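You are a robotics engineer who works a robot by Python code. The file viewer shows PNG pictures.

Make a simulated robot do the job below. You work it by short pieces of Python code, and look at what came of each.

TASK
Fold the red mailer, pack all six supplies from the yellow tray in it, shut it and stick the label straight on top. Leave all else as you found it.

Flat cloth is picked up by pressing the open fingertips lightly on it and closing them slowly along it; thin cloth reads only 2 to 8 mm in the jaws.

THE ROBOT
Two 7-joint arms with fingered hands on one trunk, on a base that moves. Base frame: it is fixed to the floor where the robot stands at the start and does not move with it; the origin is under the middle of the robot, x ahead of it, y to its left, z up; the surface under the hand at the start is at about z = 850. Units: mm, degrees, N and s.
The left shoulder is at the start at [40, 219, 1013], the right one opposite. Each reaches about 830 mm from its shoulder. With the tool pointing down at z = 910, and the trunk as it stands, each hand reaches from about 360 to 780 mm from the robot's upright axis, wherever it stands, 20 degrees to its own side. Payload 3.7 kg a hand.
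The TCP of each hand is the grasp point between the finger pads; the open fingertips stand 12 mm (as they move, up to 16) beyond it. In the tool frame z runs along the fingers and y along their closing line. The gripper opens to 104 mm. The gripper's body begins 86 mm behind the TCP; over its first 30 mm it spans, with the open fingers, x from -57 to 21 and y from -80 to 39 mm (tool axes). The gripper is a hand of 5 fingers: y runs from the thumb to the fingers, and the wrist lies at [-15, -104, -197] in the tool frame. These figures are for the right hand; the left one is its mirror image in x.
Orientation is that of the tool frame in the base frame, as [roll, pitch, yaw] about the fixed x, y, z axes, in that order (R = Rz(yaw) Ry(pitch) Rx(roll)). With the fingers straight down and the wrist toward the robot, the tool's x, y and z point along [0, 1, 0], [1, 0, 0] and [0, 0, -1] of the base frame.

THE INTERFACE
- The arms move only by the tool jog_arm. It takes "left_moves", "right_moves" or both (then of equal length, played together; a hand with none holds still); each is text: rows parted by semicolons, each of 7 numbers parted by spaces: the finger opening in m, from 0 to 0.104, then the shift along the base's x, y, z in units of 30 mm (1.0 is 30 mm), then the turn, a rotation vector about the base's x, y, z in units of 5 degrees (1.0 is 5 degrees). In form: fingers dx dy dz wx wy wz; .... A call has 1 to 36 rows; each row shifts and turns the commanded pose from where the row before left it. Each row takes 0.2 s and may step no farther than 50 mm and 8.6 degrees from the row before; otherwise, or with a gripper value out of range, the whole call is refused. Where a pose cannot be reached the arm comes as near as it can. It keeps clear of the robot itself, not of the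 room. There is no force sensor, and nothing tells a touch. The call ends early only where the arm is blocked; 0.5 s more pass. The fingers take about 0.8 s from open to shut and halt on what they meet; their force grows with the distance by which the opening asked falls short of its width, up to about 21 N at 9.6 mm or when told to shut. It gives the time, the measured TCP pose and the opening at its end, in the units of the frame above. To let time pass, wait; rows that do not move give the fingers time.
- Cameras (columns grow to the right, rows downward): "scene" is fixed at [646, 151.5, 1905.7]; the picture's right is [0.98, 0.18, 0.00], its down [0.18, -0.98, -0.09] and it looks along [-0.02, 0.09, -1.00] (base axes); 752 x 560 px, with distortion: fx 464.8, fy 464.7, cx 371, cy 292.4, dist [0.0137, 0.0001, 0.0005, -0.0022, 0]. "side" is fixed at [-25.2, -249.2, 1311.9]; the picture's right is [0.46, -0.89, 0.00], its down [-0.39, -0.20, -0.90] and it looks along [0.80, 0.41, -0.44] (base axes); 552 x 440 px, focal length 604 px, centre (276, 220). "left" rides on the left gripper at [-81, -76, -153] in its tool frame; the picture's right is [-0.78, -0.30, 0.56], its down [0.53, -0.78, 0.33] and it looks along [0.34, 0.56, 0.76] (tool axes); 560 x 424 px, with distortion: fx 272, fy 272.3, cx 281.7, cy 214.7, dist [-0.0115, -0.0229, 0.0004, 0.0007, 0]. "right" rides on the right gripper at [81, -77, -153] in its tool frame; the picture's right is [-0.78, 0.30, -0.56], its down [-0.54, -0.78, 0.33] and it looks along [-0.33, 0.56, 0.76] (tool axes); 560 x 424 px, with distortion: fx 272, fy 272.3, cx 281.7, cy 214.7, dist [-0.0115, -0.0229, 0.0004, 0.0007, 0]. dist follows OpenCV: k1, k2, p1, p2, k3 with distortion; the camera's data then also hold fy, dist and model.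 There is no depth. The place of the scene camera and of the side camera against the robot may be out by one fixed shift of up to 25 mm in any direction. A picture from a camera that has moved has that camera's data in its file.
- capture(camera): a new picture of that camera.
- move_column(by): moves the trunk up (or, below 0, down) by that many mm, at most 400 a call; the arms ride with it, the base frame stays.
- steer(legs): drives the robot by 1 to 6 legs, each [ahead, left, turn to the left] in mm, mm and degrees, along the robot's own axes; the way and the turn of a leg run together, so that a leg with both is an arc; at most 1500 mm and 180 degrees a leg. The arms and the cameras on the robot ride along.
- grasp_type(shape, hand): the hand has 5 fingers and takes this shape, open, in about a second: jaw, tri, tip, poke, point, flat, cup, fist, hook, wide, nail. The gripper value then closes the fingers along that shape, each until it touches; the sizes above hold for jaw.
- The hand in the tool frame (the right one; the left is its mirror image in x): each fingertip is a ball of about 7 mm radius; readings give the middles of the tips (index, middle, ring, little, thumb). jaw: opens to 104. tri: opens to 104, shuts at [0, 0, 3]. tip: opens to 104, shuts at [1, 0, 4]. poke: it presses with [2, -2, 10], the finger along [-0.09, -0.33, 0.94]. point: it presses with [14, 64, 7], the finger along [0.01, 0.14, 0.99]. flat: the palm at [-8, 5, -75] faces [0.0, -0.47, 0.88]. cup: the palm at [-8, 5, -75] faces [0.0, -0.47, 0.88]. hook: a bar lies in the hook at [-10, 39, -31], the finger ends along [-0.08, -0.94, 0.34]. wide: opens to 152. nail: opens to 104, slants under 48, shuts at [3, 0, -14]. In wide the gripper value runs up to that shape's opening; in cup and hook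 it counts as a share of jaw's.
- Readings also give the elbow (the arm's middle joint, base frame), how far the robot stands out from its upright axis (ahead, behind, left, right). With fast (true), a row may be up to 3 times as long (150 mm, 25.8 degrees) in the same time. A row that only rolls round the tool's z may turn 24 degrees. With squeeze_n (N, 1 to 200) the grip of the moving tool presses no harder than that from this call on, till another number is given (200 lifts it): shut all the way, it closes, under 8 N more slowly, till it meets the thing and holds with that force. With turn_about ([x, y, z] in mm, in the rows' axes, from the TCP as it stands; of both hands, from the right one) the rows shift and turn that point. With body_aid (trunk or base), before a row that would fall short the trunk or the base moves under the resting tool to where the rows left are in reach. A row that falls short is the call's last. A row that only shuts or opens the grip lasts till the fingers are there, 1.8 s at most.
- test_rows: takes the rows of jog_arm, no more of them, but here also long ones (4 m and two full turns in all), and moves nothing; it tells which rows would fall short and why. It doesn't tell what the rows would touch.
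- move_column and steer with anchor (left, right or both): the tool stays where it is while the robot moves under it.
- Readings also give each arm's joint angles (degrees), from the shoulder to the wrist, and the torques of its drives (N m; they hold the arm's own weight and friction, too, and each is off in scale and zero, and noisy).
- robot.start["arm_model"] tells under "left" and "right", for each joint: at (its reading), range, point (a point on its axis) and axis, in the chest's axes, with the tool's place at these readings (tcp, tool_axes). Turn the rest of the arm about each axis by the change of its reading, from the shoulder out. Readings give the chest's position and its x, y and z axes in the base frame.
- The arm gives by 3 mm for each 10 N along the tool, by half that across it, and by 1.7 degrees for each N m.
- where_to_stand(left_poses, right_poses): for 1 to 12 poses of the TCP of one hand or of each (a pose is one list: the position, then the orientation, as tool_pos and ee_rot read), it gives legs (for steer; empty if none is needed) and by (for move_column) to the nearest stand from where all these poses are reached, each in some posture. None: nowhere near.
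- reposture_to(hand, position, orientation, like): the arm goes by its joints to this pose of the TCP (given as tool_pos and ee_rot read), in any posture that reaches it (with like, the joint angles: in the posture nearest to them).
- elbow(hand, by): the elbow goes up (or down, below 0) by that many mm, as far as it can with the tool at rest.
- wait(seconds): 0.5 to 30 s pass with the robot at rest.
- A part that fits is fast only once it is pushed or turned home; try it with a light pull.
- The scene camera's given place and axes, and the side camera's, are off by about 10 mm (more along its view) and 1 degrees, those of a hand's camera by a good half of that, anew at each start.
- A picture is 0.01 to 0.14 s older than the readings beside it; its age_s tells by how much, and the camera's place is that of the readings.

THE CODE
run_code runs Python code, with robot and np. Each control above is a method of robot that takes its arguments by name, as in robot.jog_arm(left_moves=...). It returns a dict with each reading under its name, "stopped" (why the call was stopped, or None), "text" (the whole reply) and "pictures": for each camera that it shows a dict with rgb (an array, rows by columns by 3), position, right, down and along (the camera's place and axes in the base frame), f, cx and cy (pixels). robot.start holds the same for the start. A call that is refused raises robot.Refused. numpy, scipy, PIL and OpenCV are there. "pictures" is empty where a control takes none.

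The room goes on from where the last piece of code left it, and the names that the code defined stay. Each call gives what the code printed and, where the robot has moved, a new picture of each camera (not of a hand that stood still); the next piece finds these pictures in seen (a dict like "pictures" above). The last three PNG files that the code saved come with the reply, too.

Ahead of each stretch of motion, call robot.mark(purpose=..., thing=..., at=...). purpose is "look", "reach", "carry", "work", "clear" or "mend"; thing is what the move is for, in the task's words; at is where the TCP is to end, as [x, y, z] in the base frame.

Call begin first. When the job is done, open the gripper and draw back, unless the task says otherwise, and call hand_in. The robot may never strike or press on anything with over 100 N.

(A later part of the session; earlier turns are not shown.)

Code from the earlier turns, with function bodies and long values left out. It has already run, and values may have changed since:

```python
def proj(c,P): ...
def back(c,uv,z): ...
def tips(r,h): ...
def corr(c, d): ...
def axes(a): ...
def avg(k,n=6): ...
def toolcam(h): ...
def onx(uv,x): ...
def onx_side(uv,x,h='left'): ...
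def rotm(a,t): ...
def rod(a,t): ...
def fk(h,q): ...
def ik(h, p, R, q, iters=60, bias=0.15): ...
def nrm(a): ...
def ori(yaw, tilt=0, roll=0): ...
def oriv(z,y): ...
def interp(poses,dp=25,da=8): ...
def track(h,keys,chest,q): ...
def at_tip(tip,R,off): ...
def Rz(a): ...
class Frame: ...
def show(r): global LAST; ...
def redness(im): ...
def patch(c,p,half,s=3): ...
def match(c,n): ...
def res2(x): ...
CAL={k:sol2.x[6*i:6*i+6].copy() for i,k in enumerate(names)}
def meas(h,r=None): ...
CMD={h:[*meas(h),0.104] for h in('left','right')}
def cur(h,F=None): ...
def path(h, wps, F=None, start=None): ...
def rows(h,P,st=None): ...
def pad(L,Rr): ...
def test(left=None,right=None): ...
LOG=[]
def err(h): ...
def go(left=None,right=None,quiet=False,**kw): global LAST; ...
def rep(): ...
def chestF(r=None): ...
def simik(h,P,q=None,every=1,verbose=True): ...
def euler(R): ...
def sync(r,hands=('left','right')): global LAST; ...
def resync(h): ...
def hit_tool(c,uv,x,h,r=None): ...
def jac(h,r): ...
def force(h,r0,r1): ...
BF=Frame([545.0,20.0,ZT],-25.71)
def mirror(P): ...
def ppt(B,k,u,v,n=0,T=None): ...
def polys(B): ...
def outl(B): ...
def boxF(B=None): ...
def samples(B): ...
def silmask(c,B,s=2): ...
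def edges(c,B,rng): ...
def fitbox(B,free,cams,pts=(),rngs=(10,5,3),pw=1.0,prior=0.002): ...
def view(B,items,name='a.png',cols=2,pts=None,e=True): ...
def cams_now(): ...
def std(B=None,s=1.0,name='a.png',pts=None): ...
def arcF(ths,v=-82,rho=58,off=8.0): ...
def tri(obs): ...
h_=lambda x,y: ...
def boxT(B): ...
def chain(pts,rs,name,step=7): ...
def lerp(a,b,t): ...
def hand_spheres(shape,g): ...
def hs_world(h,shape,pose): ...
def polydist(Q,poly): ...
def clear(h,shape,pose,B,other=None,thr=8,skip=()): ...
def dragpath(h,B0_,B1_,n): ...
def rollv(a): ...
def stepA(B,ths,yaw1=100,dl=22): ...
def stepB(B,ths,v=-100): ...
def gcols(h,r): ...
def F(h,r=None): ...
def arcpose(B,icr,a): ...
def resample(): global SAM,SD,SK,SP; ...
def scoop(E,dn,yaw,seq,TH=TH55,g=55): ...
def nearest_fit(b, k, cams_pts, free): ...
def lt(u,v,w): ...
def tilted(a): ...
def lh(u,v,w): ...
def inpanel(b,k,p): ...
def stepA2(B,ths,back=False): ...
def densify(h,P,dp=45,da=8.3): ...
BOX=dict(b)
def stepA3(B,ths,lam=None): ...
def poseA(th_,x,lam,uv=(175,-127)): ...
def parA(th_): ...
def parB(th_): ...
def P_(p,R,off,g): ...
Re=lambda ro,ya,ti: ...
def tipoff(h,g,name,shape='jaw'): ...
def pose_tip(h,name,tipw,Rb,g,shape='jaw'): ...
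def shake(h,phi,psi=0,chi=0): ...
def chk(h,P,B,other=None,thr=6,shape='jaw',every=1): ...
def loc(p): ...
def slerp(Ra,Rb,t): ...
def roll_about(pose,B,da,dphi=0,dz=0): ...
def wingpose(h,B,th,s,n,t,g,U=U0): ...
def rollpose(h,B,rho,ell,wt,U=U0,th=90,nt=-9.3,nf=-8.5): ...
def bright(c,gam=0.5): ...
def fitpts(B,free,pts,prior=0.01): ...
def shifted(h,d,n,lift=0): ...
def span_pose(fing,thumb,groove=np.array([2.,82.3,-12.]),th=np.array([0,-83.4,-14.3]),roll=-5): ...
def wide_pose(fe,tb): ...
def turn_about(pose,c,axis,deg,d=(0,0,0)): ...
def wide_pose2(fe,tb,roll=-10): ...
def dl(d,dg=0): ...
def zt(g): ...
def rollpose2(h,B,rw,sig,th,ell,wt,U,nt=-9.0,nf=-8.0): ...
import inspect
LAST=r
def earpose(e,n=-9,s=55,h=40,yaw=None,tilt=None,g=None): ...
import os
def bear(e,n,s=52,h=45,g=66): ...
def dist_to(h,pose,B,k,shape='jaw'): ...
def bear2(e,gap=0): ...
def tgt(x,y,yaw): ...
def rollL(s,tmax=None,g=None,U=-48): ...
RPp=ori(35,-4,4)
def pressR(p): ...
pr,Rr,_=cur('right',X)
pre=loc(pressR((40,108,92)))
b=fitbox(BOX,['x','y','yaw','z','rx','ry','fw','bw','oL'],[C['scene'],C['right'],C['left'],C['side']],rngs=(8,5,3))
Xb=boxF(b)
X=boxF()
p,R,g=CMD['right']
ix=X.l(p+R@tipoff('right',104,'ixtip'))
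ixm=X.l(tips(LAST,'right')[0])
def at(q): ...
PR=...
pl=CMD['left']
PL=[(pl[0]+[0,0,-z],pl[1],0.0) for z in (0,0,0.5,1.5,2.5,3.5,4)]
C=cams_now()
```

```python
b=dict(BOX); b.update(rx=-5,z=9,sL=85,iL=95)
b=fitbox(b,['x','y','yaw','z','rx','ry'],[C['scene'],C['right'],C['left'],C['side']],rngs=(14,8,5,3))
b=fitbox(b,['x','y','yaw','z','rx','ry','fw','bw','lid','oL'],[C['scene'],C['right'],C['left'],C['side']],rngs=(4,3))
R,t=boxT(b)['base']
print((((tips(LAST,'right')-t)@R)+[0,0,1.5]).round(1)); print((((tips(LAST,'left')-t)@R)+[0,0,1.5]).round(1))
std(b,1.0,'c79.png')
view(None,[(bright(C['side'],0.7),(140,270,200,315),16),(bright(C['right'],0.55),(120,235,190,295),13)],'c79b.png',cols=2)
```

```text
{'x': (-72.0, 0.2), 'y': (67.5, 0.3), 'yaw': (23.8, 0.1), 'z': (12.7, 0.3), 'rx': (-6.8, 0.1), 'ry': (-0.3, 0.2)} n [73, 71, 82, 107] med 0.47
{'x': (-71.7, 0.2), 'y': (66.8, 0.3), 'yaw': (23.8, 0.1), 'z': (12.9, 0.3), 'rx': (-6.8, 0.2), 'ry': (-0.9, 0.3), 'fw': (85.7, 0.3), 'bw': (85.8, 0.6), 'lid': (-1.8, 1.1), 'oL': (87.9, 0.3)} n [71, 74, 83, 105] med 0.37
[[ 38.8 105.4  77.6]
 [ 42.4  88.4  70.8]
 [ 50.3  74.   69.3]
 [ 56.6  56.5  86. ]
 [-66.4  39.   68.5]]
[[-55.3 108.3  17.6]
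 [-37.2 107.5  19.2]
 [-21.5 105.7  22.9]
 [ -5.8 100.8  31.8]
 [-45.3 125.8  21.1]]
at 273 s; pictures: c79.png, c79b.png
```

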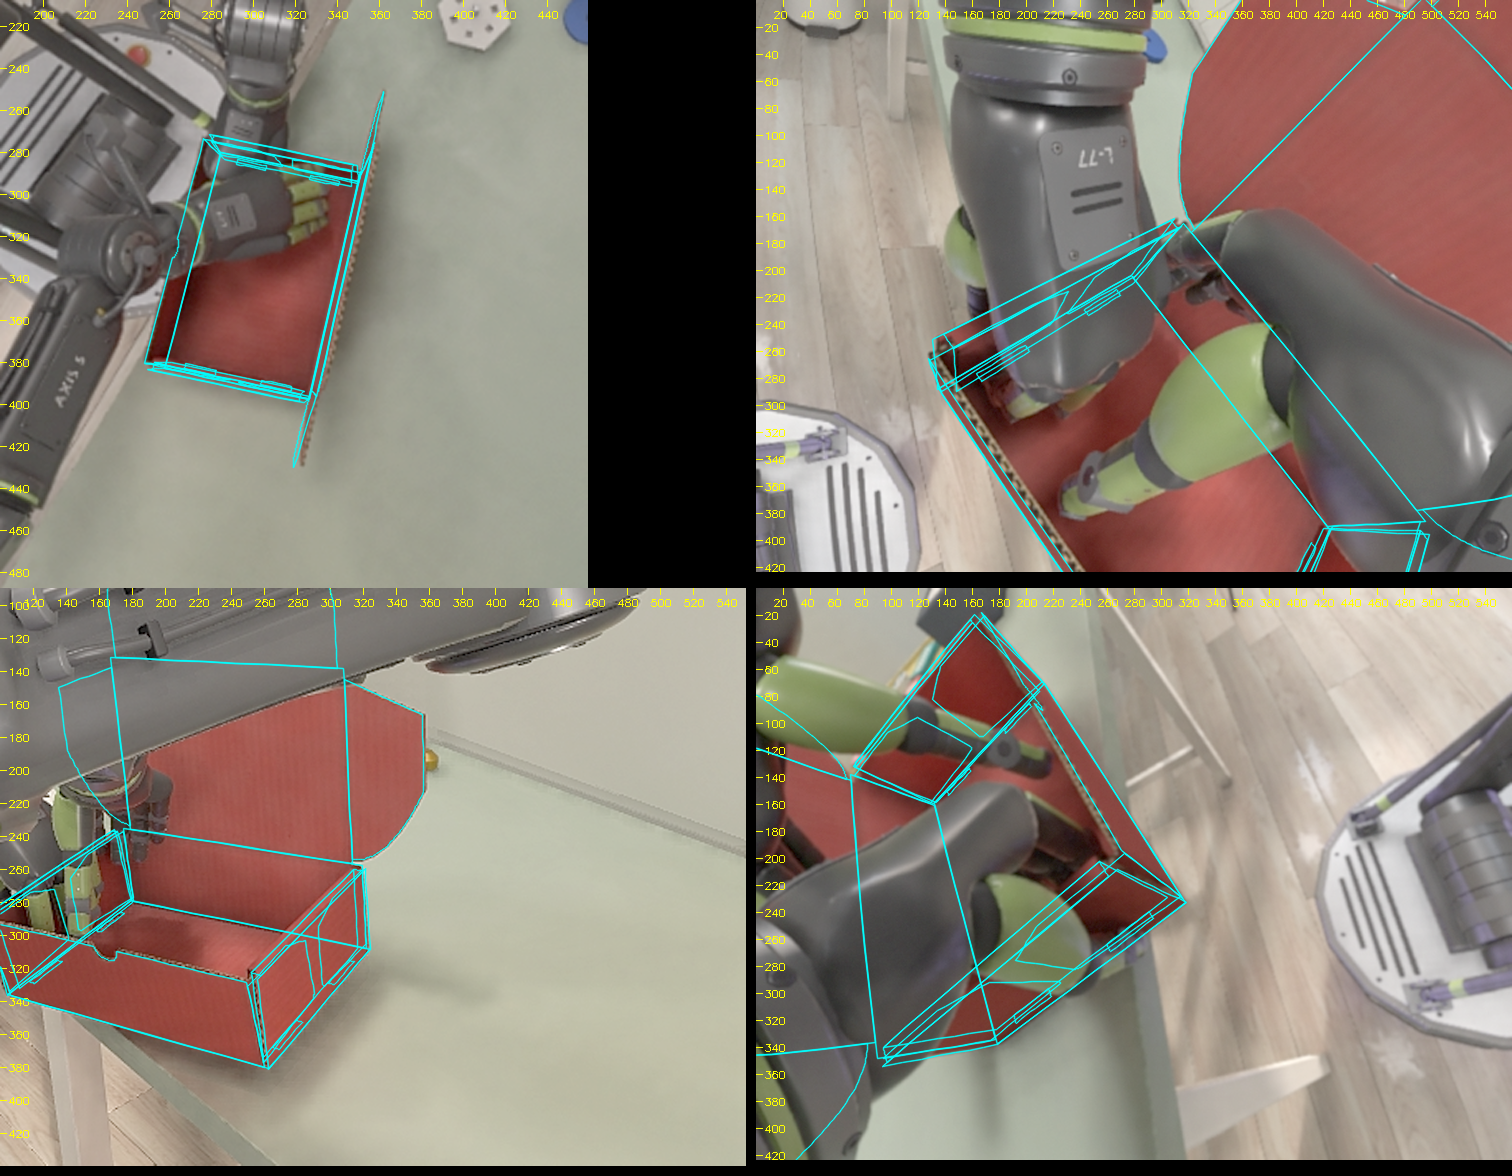

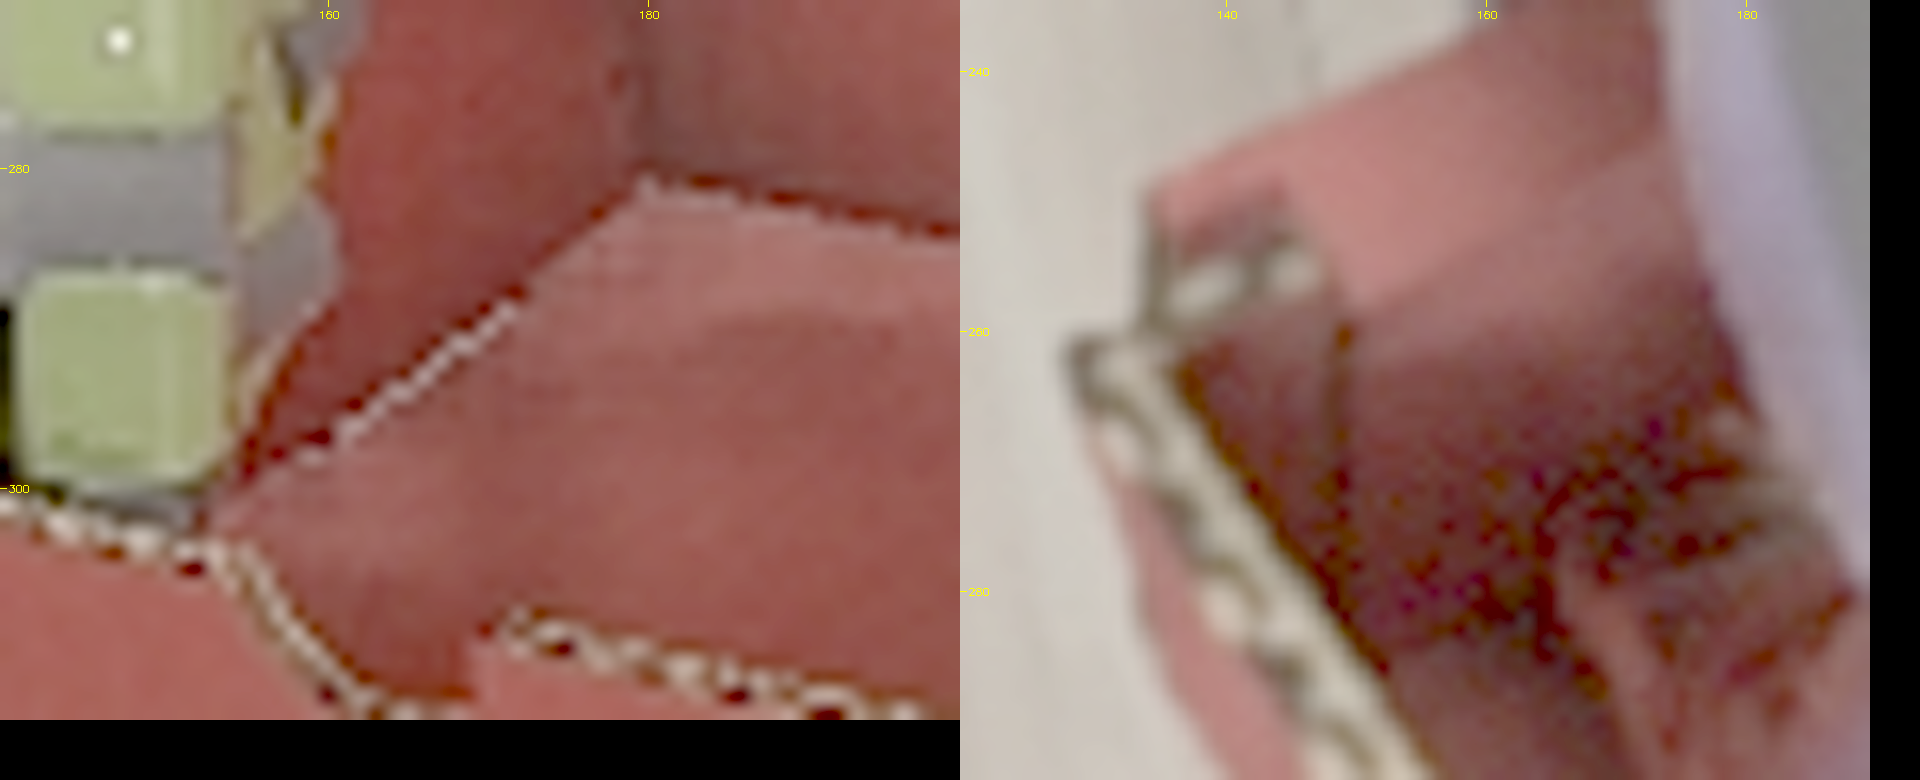

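```python
S_=C['scene']; D_=C['side']
print('chest',BF.l(LAST['chest position']))
for z in (1250,1300,1350):
    print(z,[BF.l(q).round() for q in back(S_,[(37,115),(150,178),(188,207),(135,310),(112,338)],z)])
print('base',[BF.l(q).round() for q in back(S_,[(303,275),(240,362),(230,220),(165,305)],250)])
print('base',[BF.l(q).round() for q in back(S_,[(303,275),(240,362),(230,220),(165,305)],150)])
for z in (700,750,800): print('leg',z,[BF.l(q).round() for q in back(D_,[(126,345),(160,360)],z)])
for z in (900,950,1000,1050,1100): print('torso',z,[BF.l(q).round() for q in back(D_,[(72,287),(0,310),(60,240)],z)])
print(robot.start['text'])
view(None,[(C['right'],None,1.6),(C['left'],None,1.6),(C['scene'],(0,60,400,500),1.7),(C['side'],None,1.6)],'c80.png',cols=2)
```

```text
chest [-453.39   -0.21  367.4 ]
1250 [array([-543.,  133.,  400.]), array([-354.,  155.,  400.]), array([-283.,  153.,  400.]), array([-252.,   -9.,  400.]), array([-253.,  -59.,  400.])]
1300 [array([-499.,  135.,  450.]), array([-325.,  155.,  450.]), array([-260.,  153.,  450.]), array([-231.,    3.,  450.]), array([-232.,  -43.,  450.])]
1350 [array([-456.,  137.,  500.]), array([-296.,  155.,  500.]), array([-236.,  153.,  500.]), array([-209.,   16.,  500.]), array([-210.,  -27.,  500.])]
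base [array([-272.,  189., -600.]), array([-267., -190., -600.]), array([-606.,  196., -600.]), array([-604., -184., -600.])]
base [array([-291.,  191., -700.]), array([-285., -210., -700.]), array([-644.,  198., -700.]), array([-643., -205., -700.])]
leg 700 [array([-108.,  300., -150.]), array([ -80.,  232., -150.])]
leg 750 [array([-130.,  236., -100.]), array([-105.,  174., -100.])]
leg 800 [array([-153.,  173.,  -50.]), array([-130.,  116.,  -50.])]
torso 900 [array([-204.,  200.,   50.]), array([-293.,  201.,   50.]), array([-172.,  338.,   50.])]
torso 950 [array([-226.,  118.,  100.]), array([-304.,  119.,  100.]), array([-198.,  240.,  100.])]
torso 1000 [array([-248.,   36.,  150.]), array([-316.,   37.,  150.]), array([-224.,  142.,  150.])]
torso 1050 [array([-270.,  -46.,  200.]), array([-327.,  -45.,  200.]), array([-249.,   43.,  200.])]
torso 1100 [array([-291., -128.,  250.]), array([-338., -127.,  250.]), array([-275.,  -55.,  250.])]
clock: 0.0
left_tool_pos: [520.0, 309.5, 976.0]
left_ee_rot: [-179.9, 0.1, 90.0]
left_grip_width: 103.6
left_shape: jaw
left_fingertips: [[-5.6, 58.0, 3.0], [10.3, 58.3, 3.9], [27.6, 59.1, -0.1], [42.8, 56.9, -20.3], [-0.3, -58.5, 2.3]]
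left_joint angles: [68.7, 43.0, -22.9, 100.6, 52.6, -111.6, 25.9]
left_joint torques: [12.98, 3.3, 4.13, 1.83, -0.31, 0.76, 0.13]
left_elbow: [266.2, 431.9, 943.3]
right_tool_pos: [472.9, -137.4, 1016.0]
right_ee_rot: [-179.9, 0.0, 89.9]
right_grip_width: 103.6
right_shape: jaw
right_fingertips: [[5.7, 57.7, 3.0], [-10.9, 58.9, 3.9], [-27.8, 58.9, -0.2], [-43.0, 56.7, -18.8], [-0.4, -59.7, 2.6]]
right_joint angles: [97.8, 36.2, -59.0, 108.5, -109.1, 108.4, -117.2]
right_joint torques: [9.61, 0.11, 3.48, -1.77, -0.89, -0.22, 0.16]
right_elbow: [301.0, -392.3, 1057.7]
trunk travel left (down, up): [-250.0, 221.0]
robot x, y, heading: [1.8, 0.8, -0.0]
stands out: [596.0, 419.0, 508.0, 466.0]
chest position: [1.6, 0.5, 1013.0]
chest axes: [[1.0, 0.0, -0.0018], [0.0, 1.0, -0.0006], [0.0018, 0.0006, 1.0]]
at 273 s; pictures: c80.png
```

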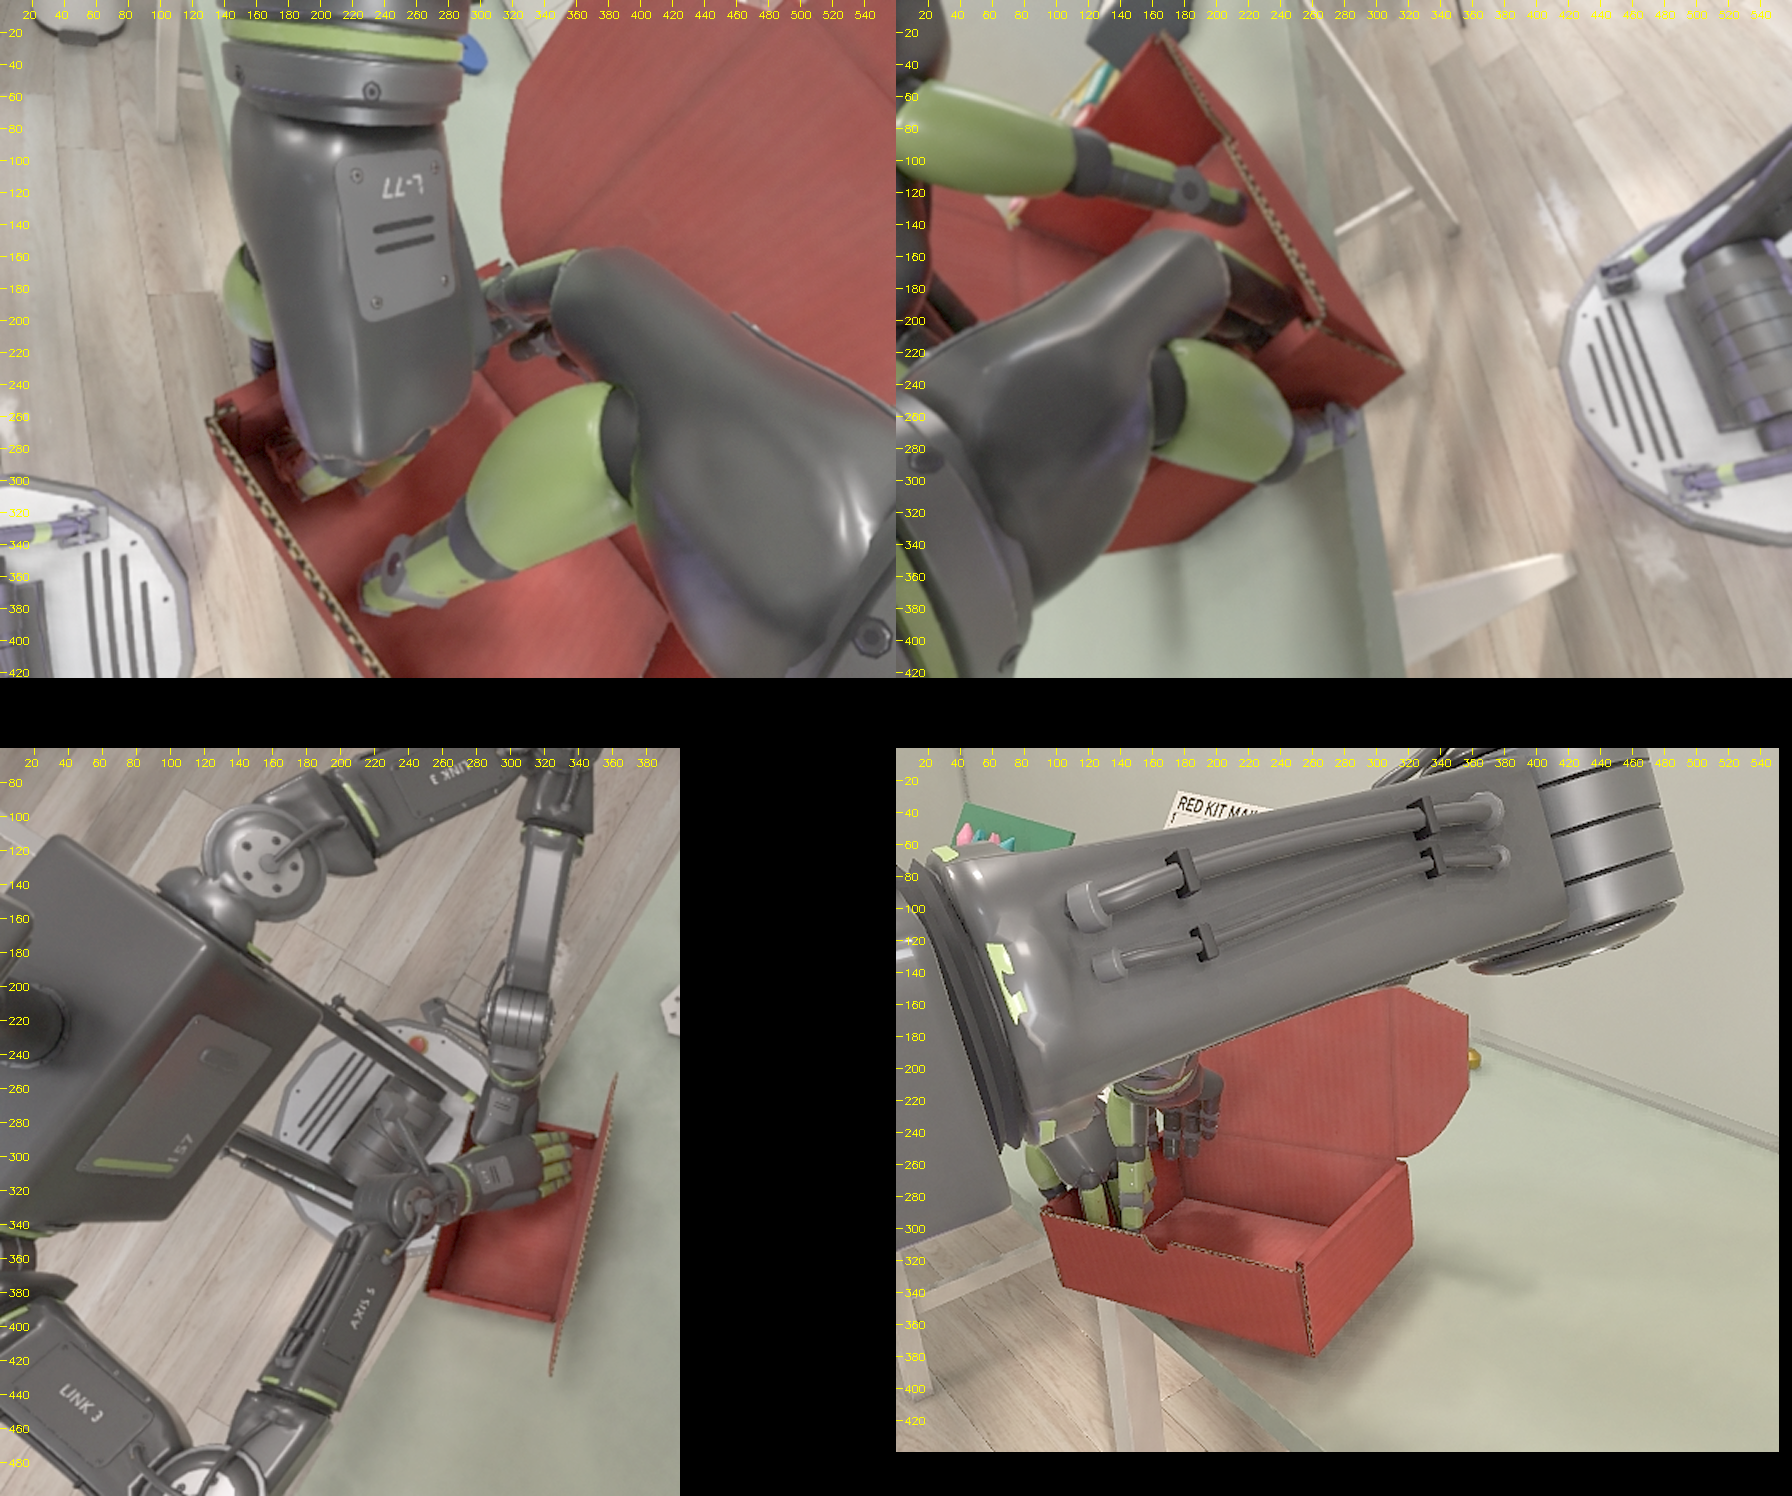

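```python
print([BF.l(q).round() for q in back(C['left'],[(424,355),(349,146)],0)])
print([BF.l(q).round() for q in back(C['left'],[(417,330),(440,215),(470,320)],200)])
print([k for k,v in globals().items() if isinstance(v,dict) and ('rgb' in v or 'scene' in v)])
ks=[]
for i,r in enumerate(LOG):
    for nm,c in r.get('pictures',{}).items():
        if nm in('left','right'):
            c=corr(c,CAL[nm]); q=proj(c,BF.w([320,-400,20]))
            if np.isfinite(q).all() and 20<q[0]<540 and 20<q[1]<404: ks.append((i,nm,r['clock'],q.round(),round(np.linalg.norm(c['position']-BF.w([320,-400,20]))),BF.l(c['position']).round()))
for k in ks: print(k)
```

```text
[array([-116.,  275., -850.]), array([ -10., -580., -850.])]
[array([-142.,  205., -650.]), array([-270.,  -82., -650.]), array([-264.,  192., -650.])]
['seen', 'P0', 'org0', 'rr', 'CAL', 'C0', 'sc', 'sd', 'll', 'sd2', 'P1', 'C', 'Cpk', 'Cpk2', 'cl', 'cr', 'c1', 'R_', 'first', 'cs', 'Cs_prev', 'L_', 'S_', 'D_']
at 273 s; pictures: none, as the robot has not moved
```

```python
print('tripod',[BF.l(q).round() for q in back(C['left'],[(355,15)],0)])
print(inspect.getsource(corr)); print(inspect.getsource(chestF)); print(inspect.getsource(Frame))
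def cam_at(h,pose):
    # predicted camera of hand h at a pose
    p,R,g=pose; pm,Rm=meas(h); c=C[h]; d=dict(c); Q=R@Rm.T
    d['position']=p+Q@(c['position']-pm)
    for k in('right','down','along'): d[k]=Q@np.array(c[k])
    return d
def visible(h,pose,Pw,shape='jaw'):
    c=cam_at(h,pose); Q,r_,nm=hs_world(h,shape,pose); keep=[i for i,n in enumerate(nm) if not n.startswith(('cam','stalk'))]; Q=Q[keep]; r_=r_[keep]+4
    q=proj(c,Pw); ok=np.isfinite(q).all(1)&(q[:,0]>5)&(q[:,0]<555)&(q[:,1]>5)&(q[:,1]<419)
    D=Pw-c['position']; D/=np.linalg.norm(D,axis=1,keepdims=True); E=Q-c['position']
    t=D@E.T; d2=(E**2).sum(1)-t**2
    return ok&~((d2<r_**2)&(t>0)).any(1)
G=BF.w(np.array([[u,v,15] for u in range(190,470,35) for v in range(-500,-300,35)],float))
for pos in [(79,-331,200),(120,-400,190),(150,-430,170),(100,-450,200)]:
    print(pos,[(yaw,t,round(visible('right',(BF.w(pos),BF.R@ori(yaw,t),0.07),G).mean(),2)) for yaw in (-15,0,15,30) for t in (0,15)])
```

```text
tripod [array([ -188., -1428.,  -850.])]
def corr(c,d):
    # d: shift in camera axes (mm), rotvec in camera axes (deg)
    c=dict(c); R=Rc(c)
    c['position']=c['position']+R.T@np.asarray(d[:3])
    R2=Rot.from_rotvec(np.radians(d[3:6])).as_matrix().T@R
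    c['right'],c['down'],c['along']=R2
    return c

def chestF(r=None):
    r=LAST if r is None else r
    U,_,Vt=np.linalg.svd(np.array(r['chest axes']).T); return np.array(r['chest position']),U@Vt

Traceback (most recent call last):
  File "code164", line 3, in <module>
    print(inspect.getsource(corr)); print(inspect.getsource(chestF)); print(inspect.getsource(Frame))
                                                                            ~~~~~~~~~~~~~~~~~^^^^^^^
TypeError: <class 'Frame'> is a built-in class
at 273 s; pictures: none, as the robot has not moved
```

```python
def cam_at(h,pose):
    p,R,g=pose; pm,Rm=meas(h); c=C[h]; d=dict(c); Q=R@Rm.T
    d['position']=p+Q@(c['position']-pm)
    for k in('right','down','along'): d[k]=Q@np.array(c[k])
    return d
def visible(h,pose,Pw,shape='jaw'):
    c=cam_at(h,pose); Q,r_,nm=hs_world(h,shape,pose); keep=[i for i,n in enumerate(nm) if not n.startswith(('cam','stalk'))]; Q=Q[keep]; r_=r_[keep]+4
    q=proj(c,Pw); ok=np.isfinite(q).all(1)&(q[:,0]>5)&(q[:,0]<555)&(q[:,1]>5)&(q[:,1]<419)
    D=Pw-c['position']; D/=np.linalg.norm(D,axis=1,keepdims=True); E=Q-c['position']
    t=D@E.T; d2=(E**2).sum(1)-t**2
    return ok&~((d2<r_**2)&(t>0)).any(1)
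G=BF.w(np.array([[u,v,15] for u in range(190,470,35) for v in range(-500,-300,35)],float))
for pos in [(79,-331,200),(120,-400,190),(150,-430,170),(100,-450,200),(200,-470,150)]:
    print(pos,[(yaw,t,float(round(visible('right',(BF.w(pos),BF.R@ori(yaw,t),0.07),G).mean(),2))) for yaw in (-15,0,15,30) for t in (0,15)])
for nm in ('Cpk','Cpk2','C0'):
    print(nm,list(globals()[nm].keys()))
print([f for f in sorted(os.listdir('.')) if 'tray' in f or 't' in f[:1]])
```

```text
(79, -331, 200) [(-15, 0, 0.85), (-15, 15, 0.96), (0, 0, 0.65), (0, 15, 0.77), (15, 0, 0.46), (15, 15, 0.65), (30, 0, 0.29), (30, 15, 0.44)]
(120, -400, 190) [(-15, 0, 0.98), (-15, 15, 1.0), (0, 0, 0.88), (0, 15, 0.92), (15, 0, 0.71), (15, 15, 0.81), (30, 0, 0.56), (30, 15, 0.65)]
(150, -430, 170) [(-15, 0, 1.0), (-15, 15, 1.0), (0, 0, 0.94), (0, 15, 0.94), (15, 0, 0.81), (15, 15, 0.83), (30, 0, 0.67), (30, 15, 0.75)]
(100, -450, 200) [(-15, 0, 1.0), (-15, 15, 1.0), (0, 0, 1.0), (0, 15, 1.0), (15, 0, 0.83), (15, 15, 0.9), (30, 0, 0.65), (30, 15, 0.81)]
(200, -470, 150) [(-15, 0, 1.0), (-15, 15, 0.98), (0, 0, 1.0), (0, 15, 1.0), (15, 0, 0.94), (15, 15, 0.96), (30, 0, 0.81), (30, 15, 0.94)]
Cpk ['scene', 'side', 'left', 'right']
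Cpk2 ['scene', 'side', 'left', 'right']
C0 ['scene', 'side', 'left', 'right']
[]
at 273 s; pictures: none, as the robot has not moved
```

```python
rb=LAST['robot x, y, heading']; RF0=Frame([rb[0],rb[1],850],rb[2])
RF1=Frame(BF.w([-320,-200,0]),BF.a+20)
def to0(p): return (RF0.w(RF1.l(p[0])),RF0.R@RF1.R.T@p[1],p[2])
def to1(p): return (RF1.w(RF0.l(p[0])),RF1.R@RF0.R.T@p[1],p[2])
BP=dict(BOX); BP.update(x=135,y=-70,yaw=20,sL=90,iL=90,oL=90,oR=90)
def flappose(h,B,theta,kappa,psi,g,a=108,d=44,off=(0,0,0)):
    sg=1 if h=='left' else -1; k='dL' if sg>0 else 'dR'; b=dict(B); b[k]=theta
    R,t=boxT(b)[k]; up,vp,n=R.T; ps,ka=np.radians([psi,kappa])
    z=-sg*vp*np.cos(ps)-up*np.sin(ps); z2=z*np.cos(ka)-n*np.sin(ka); y2=-n*np.cos(ka)-z*np.sin(ka)
    Rt_=np.c_[np.cross(y2,z2),y2,z2]
    p=ppt(b,k,147.7+a,sg*(107.4+d),0)-3*z2+Rt_@np.array(off,float)
    return (p,Rt_,g/1000)
seqB=[(0,35,30,0),(25,25,30,0),(50,5,30,0),(75,-15,30,0),(100,-35,30,0),(100,-35,50,20),(100,-35,70,42)]
for h in ('left','right'):
    P=[];Bs=[]
    for th,ka,ps,lid in seqB:
        b_=dict(BP); b_.update(lid=lid,dL=th,dR=th); P.append(flappose(h,b_,th,ka,ps,6)); Bs.append(b_)
    print(h); o=simik(h,[to0(p) for p in P],q=[40,40,-60,100,30,0,0] if h=='left' else [40,40,-60,100,30,0,0],verbose=False)
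    for p,(q,ep,ea,el,wr) in zip(P,o): print(RF1.l(p[0]).round(),q.round(),round(ep,1),round(ea,1),'el',(el-[-450,0,0]).round(),'wr',(wr-[-450,0,0]).round())
    X=boxF(BP); chk(h,P,Bs,thr=10); X=boxF()
P=[(BF.w(p),BF.R@ori(y,t),0.06) for p,y,t in [((178,-370,170),0,0),((220,-350,15),0,0),((430,-350,15),0,0),((440,-470,15),0,0),((440,-470,15),45,0),((440,-470,15),90,0),((220,-470,15),90,0),((135,-70,15),20,0),((120,-10,15),20,0),((150,-130,15),110,0)]]
o=simik('right',[to0(p) for p in P],verbose=False)
for p,(q,ep,ea,el,wr) in zip(P,o): print(BF.l(p[0]).round(),q.round(),round(ep,1),round(ea,1))
```

```text
left
[562. 120. 181.] [ 14.   7.  -5. 116.  17. -52.  57.] 0.0 0.0 el [129. 257.  67.] wr [367. 220. 235.]
[544. 115. 182.] [ 14.   6. -18. 123. -13. -66.  83.] 0.0 0.0 el [129. 247.  66.] wr [335. 156. 254.]
[528. 104. 184.] [ 18.   4. -23. 124. -19. -83.  93.] 0.0 0.0 el [152. 231.  74.] wr [329. 123. 282.]
[520.  87. 185.] [ 20.  -3. -26. 123. -26. -93. 102.] 0.0 0.0 el [161. 196.  78.] wr [327.  93. 297.]
[519.  68. 184.] [ 21.  -7. -28. 120. -31. -95. 115.] 0.0 0.0 el [161. 170.  81.] wr [328.  64. 299.]
[483.  68. 166.] [ 12.  -6. -30. 127. -32. -93. 117.] 0.0 0.0 el [119. 174.  65.] wr [291.  71. 279.]
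[453.  68. 133.] [  1.  -3. -31. 130. -32. -83. 121.] 0.0 0.0 el [ 58. 192.  52.] wr [257.  82. 238.]
  left 0 [ 90. 154. 181.] {'dL': (0, 'thtip')}
  left 1 [ 72. 149. 182.] {'dL': (1, 'ringtip')}
  left 2 [ 56. 137. 184.] {'dL': (1, 'thtip')}
  left 3 [ 48. 120. 185.] {'dL': (1, 'midtip')}
  left 4 [ 47. 101. 184.] {'dL': (-1, 'midtip')}
  left 5 [ 11. 101. 166.] {'dL': (-1, 'midtip')}
  left 6 [-19. 101. 133.] {'dL': (-1, 'midtip')}
right
[ 562. -187.  181.] [ 13.  14.   2. 114.  31. -52.  51.] 0.0 0.0 el [ 129. -296.   74.] wr [ 373. -279.  235.]
[ 544. -182.  182.] [ 12.   9.  -6. 124.  -1. -64.  74.] 0.0 0.0 el [ 121. -266.   65.] wr [ 340. -216.  254.]
[ 528. -171.  184.] [ 16.   8. -12. 127.  -9. -80.  86.] 0.0 0.0 el [ 142. -257.   71.] wr [ 333. -183.  282.]
[ 520. -154.  185.] [ 18.   2. -16. 127. -16. -91.  96.] 0.0 0.0 el [ 155. -227.   73.] wr [ 330. -153.  297.]
[ 519. -135.  184.] [ 19.  -3. -19. 125. -23. -94. 108.] 0.0 0.0 el [ 156. -197.   74.] wr [ 330. -124.  299.]
[ 483. -135.  166.] [ 10.  -2. -19. 132. -22. -91. 110.] 0.0 0.0 el [ 112. -202.   60.] wr [ 294. -132.  279.]
[ 453. -135.  133.] [ -1.   1. -19. 135. -20. -80. 115.] 0.0 0.0 el [  48. -221.   50.] wr [ 260. -144.  238.]
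  right 0 [  90. -154.  181.] {'dR': (0, 'thtip')}
  right 1 [  72. -149.  182.] {'dR': (1, 'ringtip')}
  right 2 [  56. -137.  184.] {'dR': (1, 'thtip')}
  right 3 [  48. -120.  185.] {'dR': (1, 'midtip')}
  right 4 [  47. -101.  184.] {'dR': (-1, 'midtip')}
  right 5 [  11. -101.  166.] {'dR': (-1, 'midtip')}
  right 6 [ -19. -101.  133.] {'dR': (-1, 'midtip')}
[ 178. -370.  170.] [ 97.  79. -98. 131.  55. -78.  77.] 0.0 0.0
[ 220. -350.   15.] [ 66.  67. -93. 114.  32. -64.  85.] 0.0 0.0
[ 430. -350.   15.] [ 70.  41. -84.  53.  56. -46.  45.] 0.0 0.0
[ 440. -470.   15.] [ 67.  49. -77.  45.  69. -41.  22.] 0.0 0.0
[ 440. -470.   15.] [ 64.  42. -53.  23.  98. -57. -61.] 25.0 1.1
[ 440. -470.   15.] [ 67.  42. -48.  23.  95. -83. -99.] 88.0 5.1
[ 220. -470.   15.] [ 29.  68. -35.  75. 110. -73. -81.] 0.0 0.0
[135. -70.  15.] [ 39.  17. -58. 104.  10. -90.  59.] 0.0 0.0
[120. -10.  15.] [ 46.   9. -66.  95.  12. -90.  66.] 0.0 0.0
[ 150. -130.   15.] [ 58.  36. -71.  85.  94. -63. -53.] 0.0 0.0
at 273 s; pictures: none, as the robot has not moved
```

```python
BOX.update(x=-72,y=66.8,yaw=23.7,sL=90,iL=90,oL=90,oR=90,z=0,rx=0,ry=0); X=boxF()
p,R,g=CMD['right']
ease=[(p+X.R@np.array(d,float),R,0.104) for d in [(2,0.3,6),(4,0.6,12),(6,0.8,18),(7.5,1,24),(7,0,32),(4,-4,50)]]
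e0=(BF.l(ease[-1][0]),BF.R.T@R,104); Rend=ori(-20,0)
PR=ease+path('right',[((-95,10,155),slerp(e0[1],Rend,0.35),100,42),((-55,-190,170),slerp(e0[1],Rend,0.8),85,45),((-40,-330,170),Rend,75,42)],BF,start=e0)
pl,Rl,_=CMD['left']; pl=pl+[0,0,4.5]
PL=[(CMD['left'][0]+[0,0,z],Rl,0.0) for z in (1,2,3,4,4.5,4.5,4.5)]; BL=[BOX]*len(PL)
pin=(X.l(pl),X.R.T@Rl)
for t in np.linspace(0,1,11)[1:]:
    s=t*t*(3-2*t)*0.7+t*0.3
    bb=dict(BOX); 
    for k in('x','y','yaw'): bb[k]=BOX[k]+(BP[k]-BOX[k])*s
    Fx=boxF(bb); PL.append((Fx.w(pin[0]),Fx.R@pin[1],0.0)); BL.append(bb)
PLp,PRp=pad(PL,PR); BL+=[BL[-1]]*(len(PRp)-len(BL))
print(len(PL),len(PR))
chk('right',PRp[5:],BL[5:],other=[('left','jaw',(q[0],q[1],0.011)) for q in PLp[5:]],thr=30)
t=test(left=PLp,right=PRp); o=simik('left',PL[7:],every=3)
```

```text
17 19
  right 0 [-13.  69. 111.] {'lid': (20, 'littip'), 'eBL': (28, 'ixtip'), 'oL': (27, 'ixtip'), 'sL': (24, 'ixtip'), 'iL': (25, 'ixtip'), 'other': (10, 'ix2')}
  right 1 [-21.  41. 122.] {'other': (22, 'ixtip')}
19 rows: every row is in reach
left fingertips at the last pose, as now bent (base frame): [[591.0, 11.0, 868.0], [609.0, 8.0, 870.0], [625.0, 7.0, 873.0], [640.0, 1.0, 883.0], [602.0, 28.0, 869.0]]
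right fingertips at the last pose, as now bent (base frame): [[416.0, -303.0, 1021.0], [399.0, -311.0, 1017.0], [387.0, -323.0, 1020.0], [374.0, -331.0, 1040.0], [324.0, -218.0, 1019.0]]
0 [-154.  151.   22.] [  24.   63.  -50.  131. -112.   55.  161.] 0.0 0.0 [-341.  494.  229.] [-170.  255.  219.]
3 [-86. 110.  22.] [  16.   29.  -24.  118. -122.   86.  147.] 0.0 0.0 [-324.  364.  101.] [-100.  214.  219.]
6 [-2. 58. 22.] [  33.   21.  -35.   97. -121.   81.  145.] 0.0 0.0 [-241.  325.  126.] [-14. 163. 219.]
9 [49. 27. 22.] [  44.   18.  -45.   82. -116.   75.  143.] 0.0 0.0 [-192.  303.  160.] [ 39. 132. 219.]
at 273 s; pictures: scene, side
```

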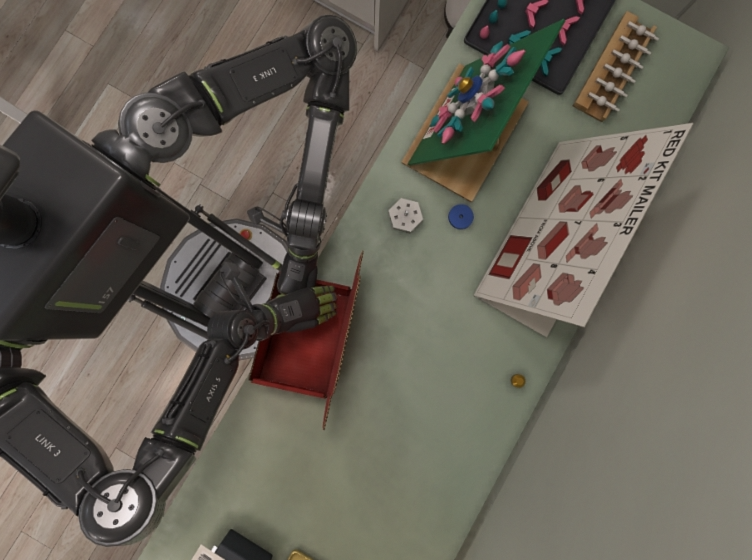

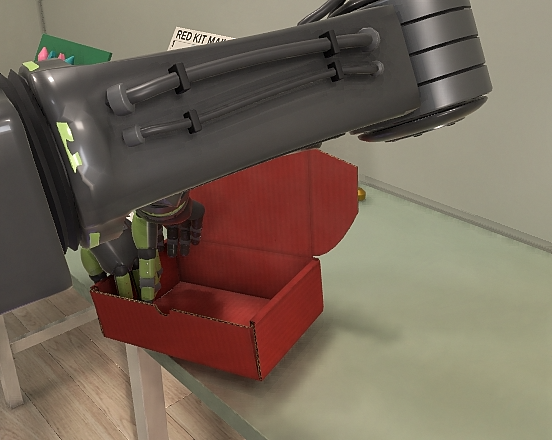

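```python
robot.mark(purpose='clear',thing='left side wall of the red mailer',at=[float(v) for v in PRp[5][0]])
r=go(left=PLp[:6],right=PRp[:6])
C=cams_now()
b=fitbox(BOX,['x','y','yaw','z','rx','ry'],[C['scene'],C['right'],C['left'],C['side']],rngs=(10,5,3))
print(F('left'),LAST['left_grip_width'])
view(None,[(bright(C['side'],0.7),(140,270,200,315),16),(bright(C['left'],0.55),(220,160,320,260),7.2)],'c81.png',cols=2)
```

```text
t 275.5
left tcp [-162.5  155.6   21.5] err [ 1.6 -2.1  0. ] [ 0.  -0.1 -0.2] g 10.0 q [  55.   70.  -87.  134. -114.   41.  171.]
right tcp [-111.2  121.9  111.3] err [ 0.7 -2.6  0.2] [-0.1 -0.   0.1] g 96.3 q [ 105.    6. -113.  113.   63.  -45.   72.]
{'x': (-70.7, 0.2), 'y': (66.4, 0.2), 'yaw': (24.2, 0.1), 'z': (-0.5, 0.3), 'rx': (0.4, 0.1), 'ry': (-0.7, 0.2)} n [66, 50, 115, 133] med 0.61
[ 1.7 -2.3 -0.6] 10.0
at 276 s; pictures: scene, right, side, c81.png
```

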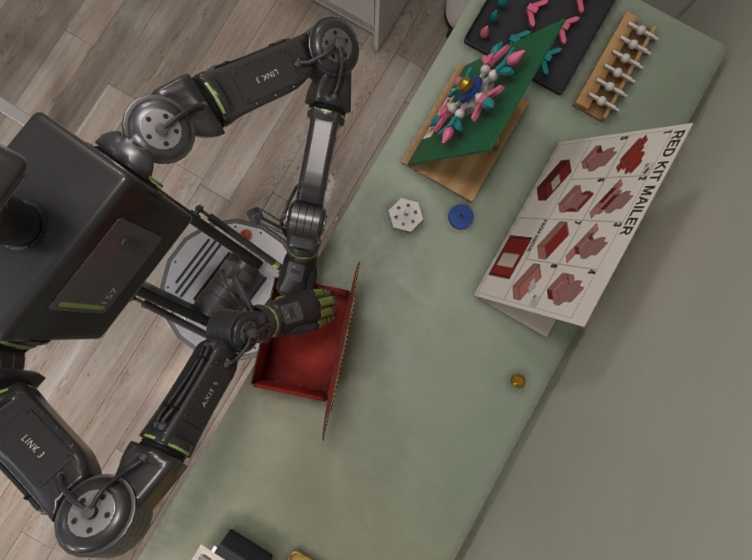

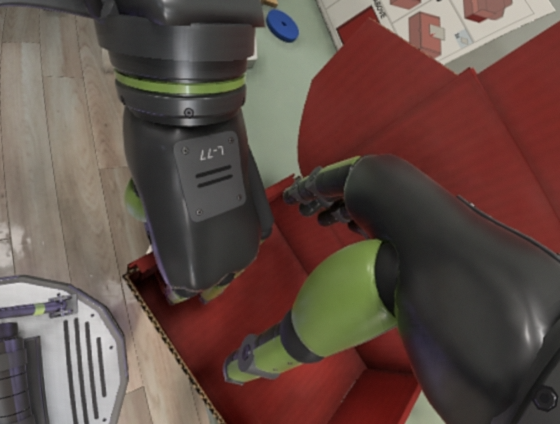

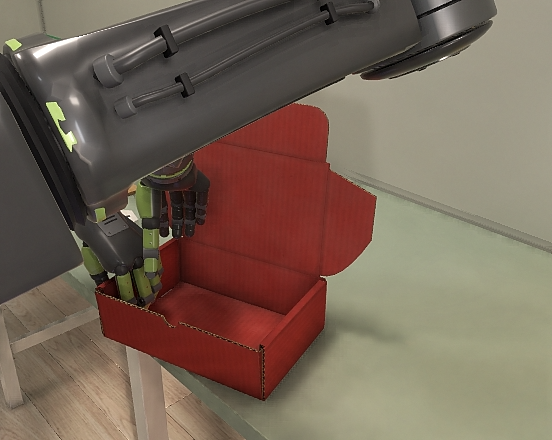

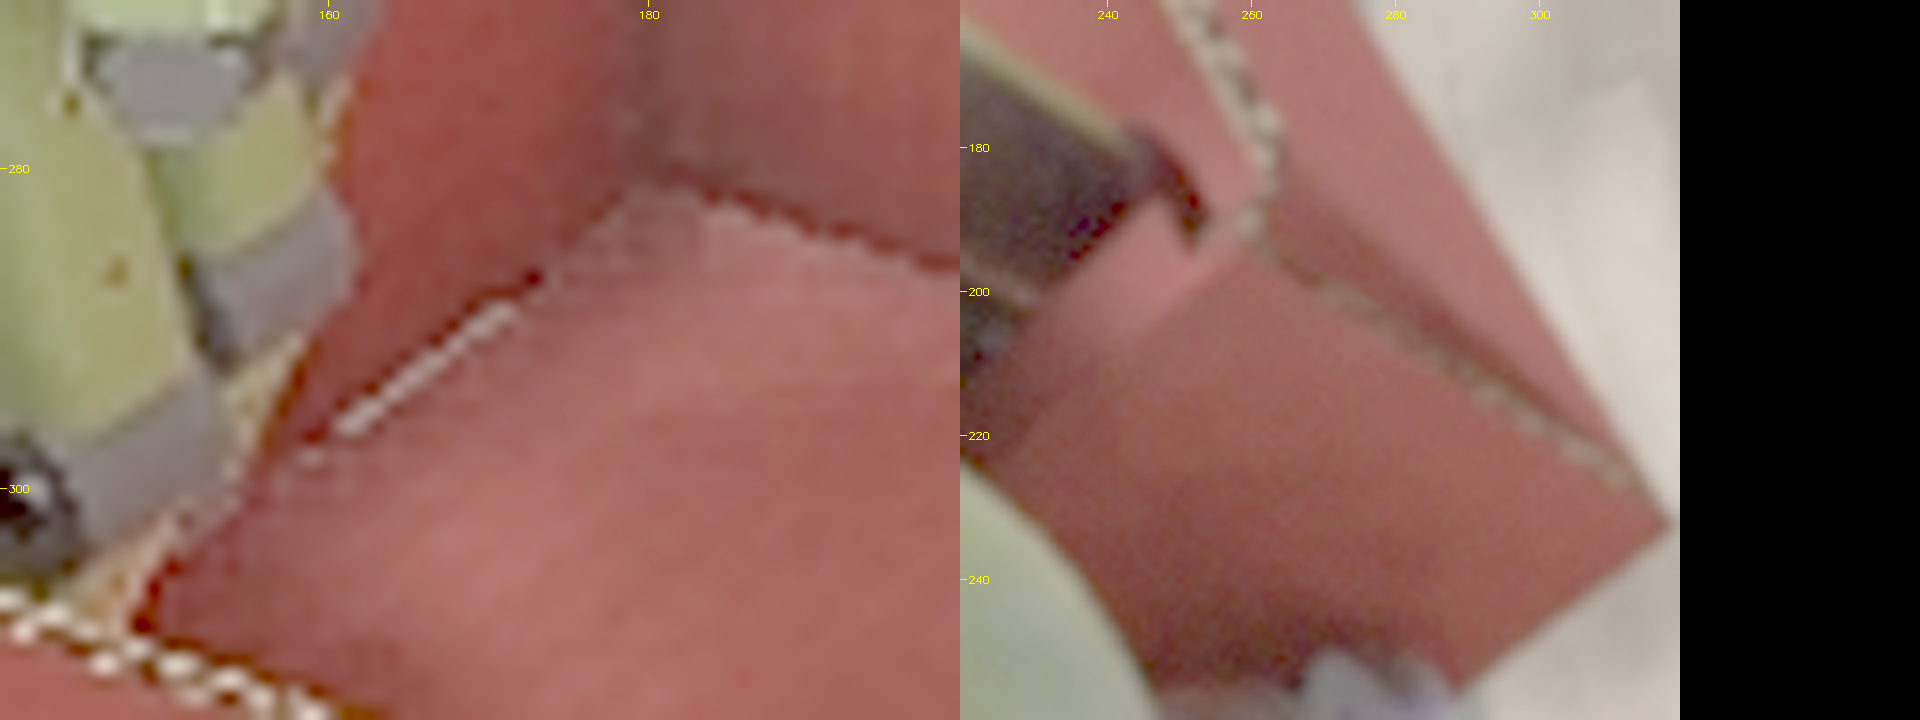

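```python
from PIL import Image
def prof(fn):
    im=np.array(Image.open(fn))[:720,:960].astype(float); raw=(im/255.)**(1/(0.7*0.6))   # undo the display gammas
    lin=raw**2.2
    out=[]
    for x in np.arange(162,171,1.0):
        col=lin[:,int((x-140+.5)*16)-8:int((x-140+.5)*16)+8].mean(1); yc=296.3-(x-161)*0.70
        i=int((yc-270+.5)*16); seg=col[i-56:i+56]; bg=np.linspace(seg[:12].mean(0),seg[-12:].mean(0),len(seg))
        out.append((seg-bg)[:,1].sum()/16/seg[:12,0].mean())
    return np.mean(out)
print('pressed',prof('c79b.png'),'now',prof('c81.png'))
print([len(r['pictures']) for r in LOG[-8:]])
for r in LOG[-3:]:
    if 'side' in r['pictures']:
        pass
ims=[(bright(r['pictures']['side'],0.7),(145,272,190,308),14) for r in LOG[-3:] if 'side' in r['pictures']]
if ims: view(None,ims,'c82.png',cols=3)
```

```text
pressed 0.9671317841923361 now 0.9793740690849124
[0, 0, 0, 0, 0, 0, 0, 0]
at 276 s; pictures: none, as the robot has not moved
```

```python
robot.mark(purpose='carry',thing='red mailer (slide it onto the table, near the yellow tray)',at=[float(v) for v in PLp[-1][0]])
r=go(left=PLp[6:],right=PRp[6:])
C=cams_now(); Ca=dict(C)
b=fitbox(BP,['x','y','yaw','z','rx','ry'],[C['scene'],C['right'],C['left'],C['side']],rngs=(14,8,5,3))
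print(F('left'),LAST['left_grip_width'])
std(b,1.0,'c83.png')
```

```text
t 279.6
left tcp [50.1 23.8 19.9] err [ 1.2 -2.9 -1.6] [ 0.  -0.1 -0.2] g 9.6 q [ 66.  28. -82.  83. -93.  50. 150.]
right tcp [ -39.7 -331.2  170.6] err [ 0.3 -1.2  0.6] [-0.3  0.1 -0.3] g 76.4 q [ 120.   79. -123.  133.   55.  -75.   80.]
{'x': (136.5, 0.3), 'y': (-70.9, 0.3), 'yaw': (21.4, 0.1), 'z': (-1.8, 0.3), 'rx': (0.2, 0.2), 'ry': (-0.2, 0.1)} n [180, 20, 71, 38] med 0.46
[ 3.5 -1.6 -1.9] 9.6
at 280 s; pictures: scene, right, left, side, c83.png
```

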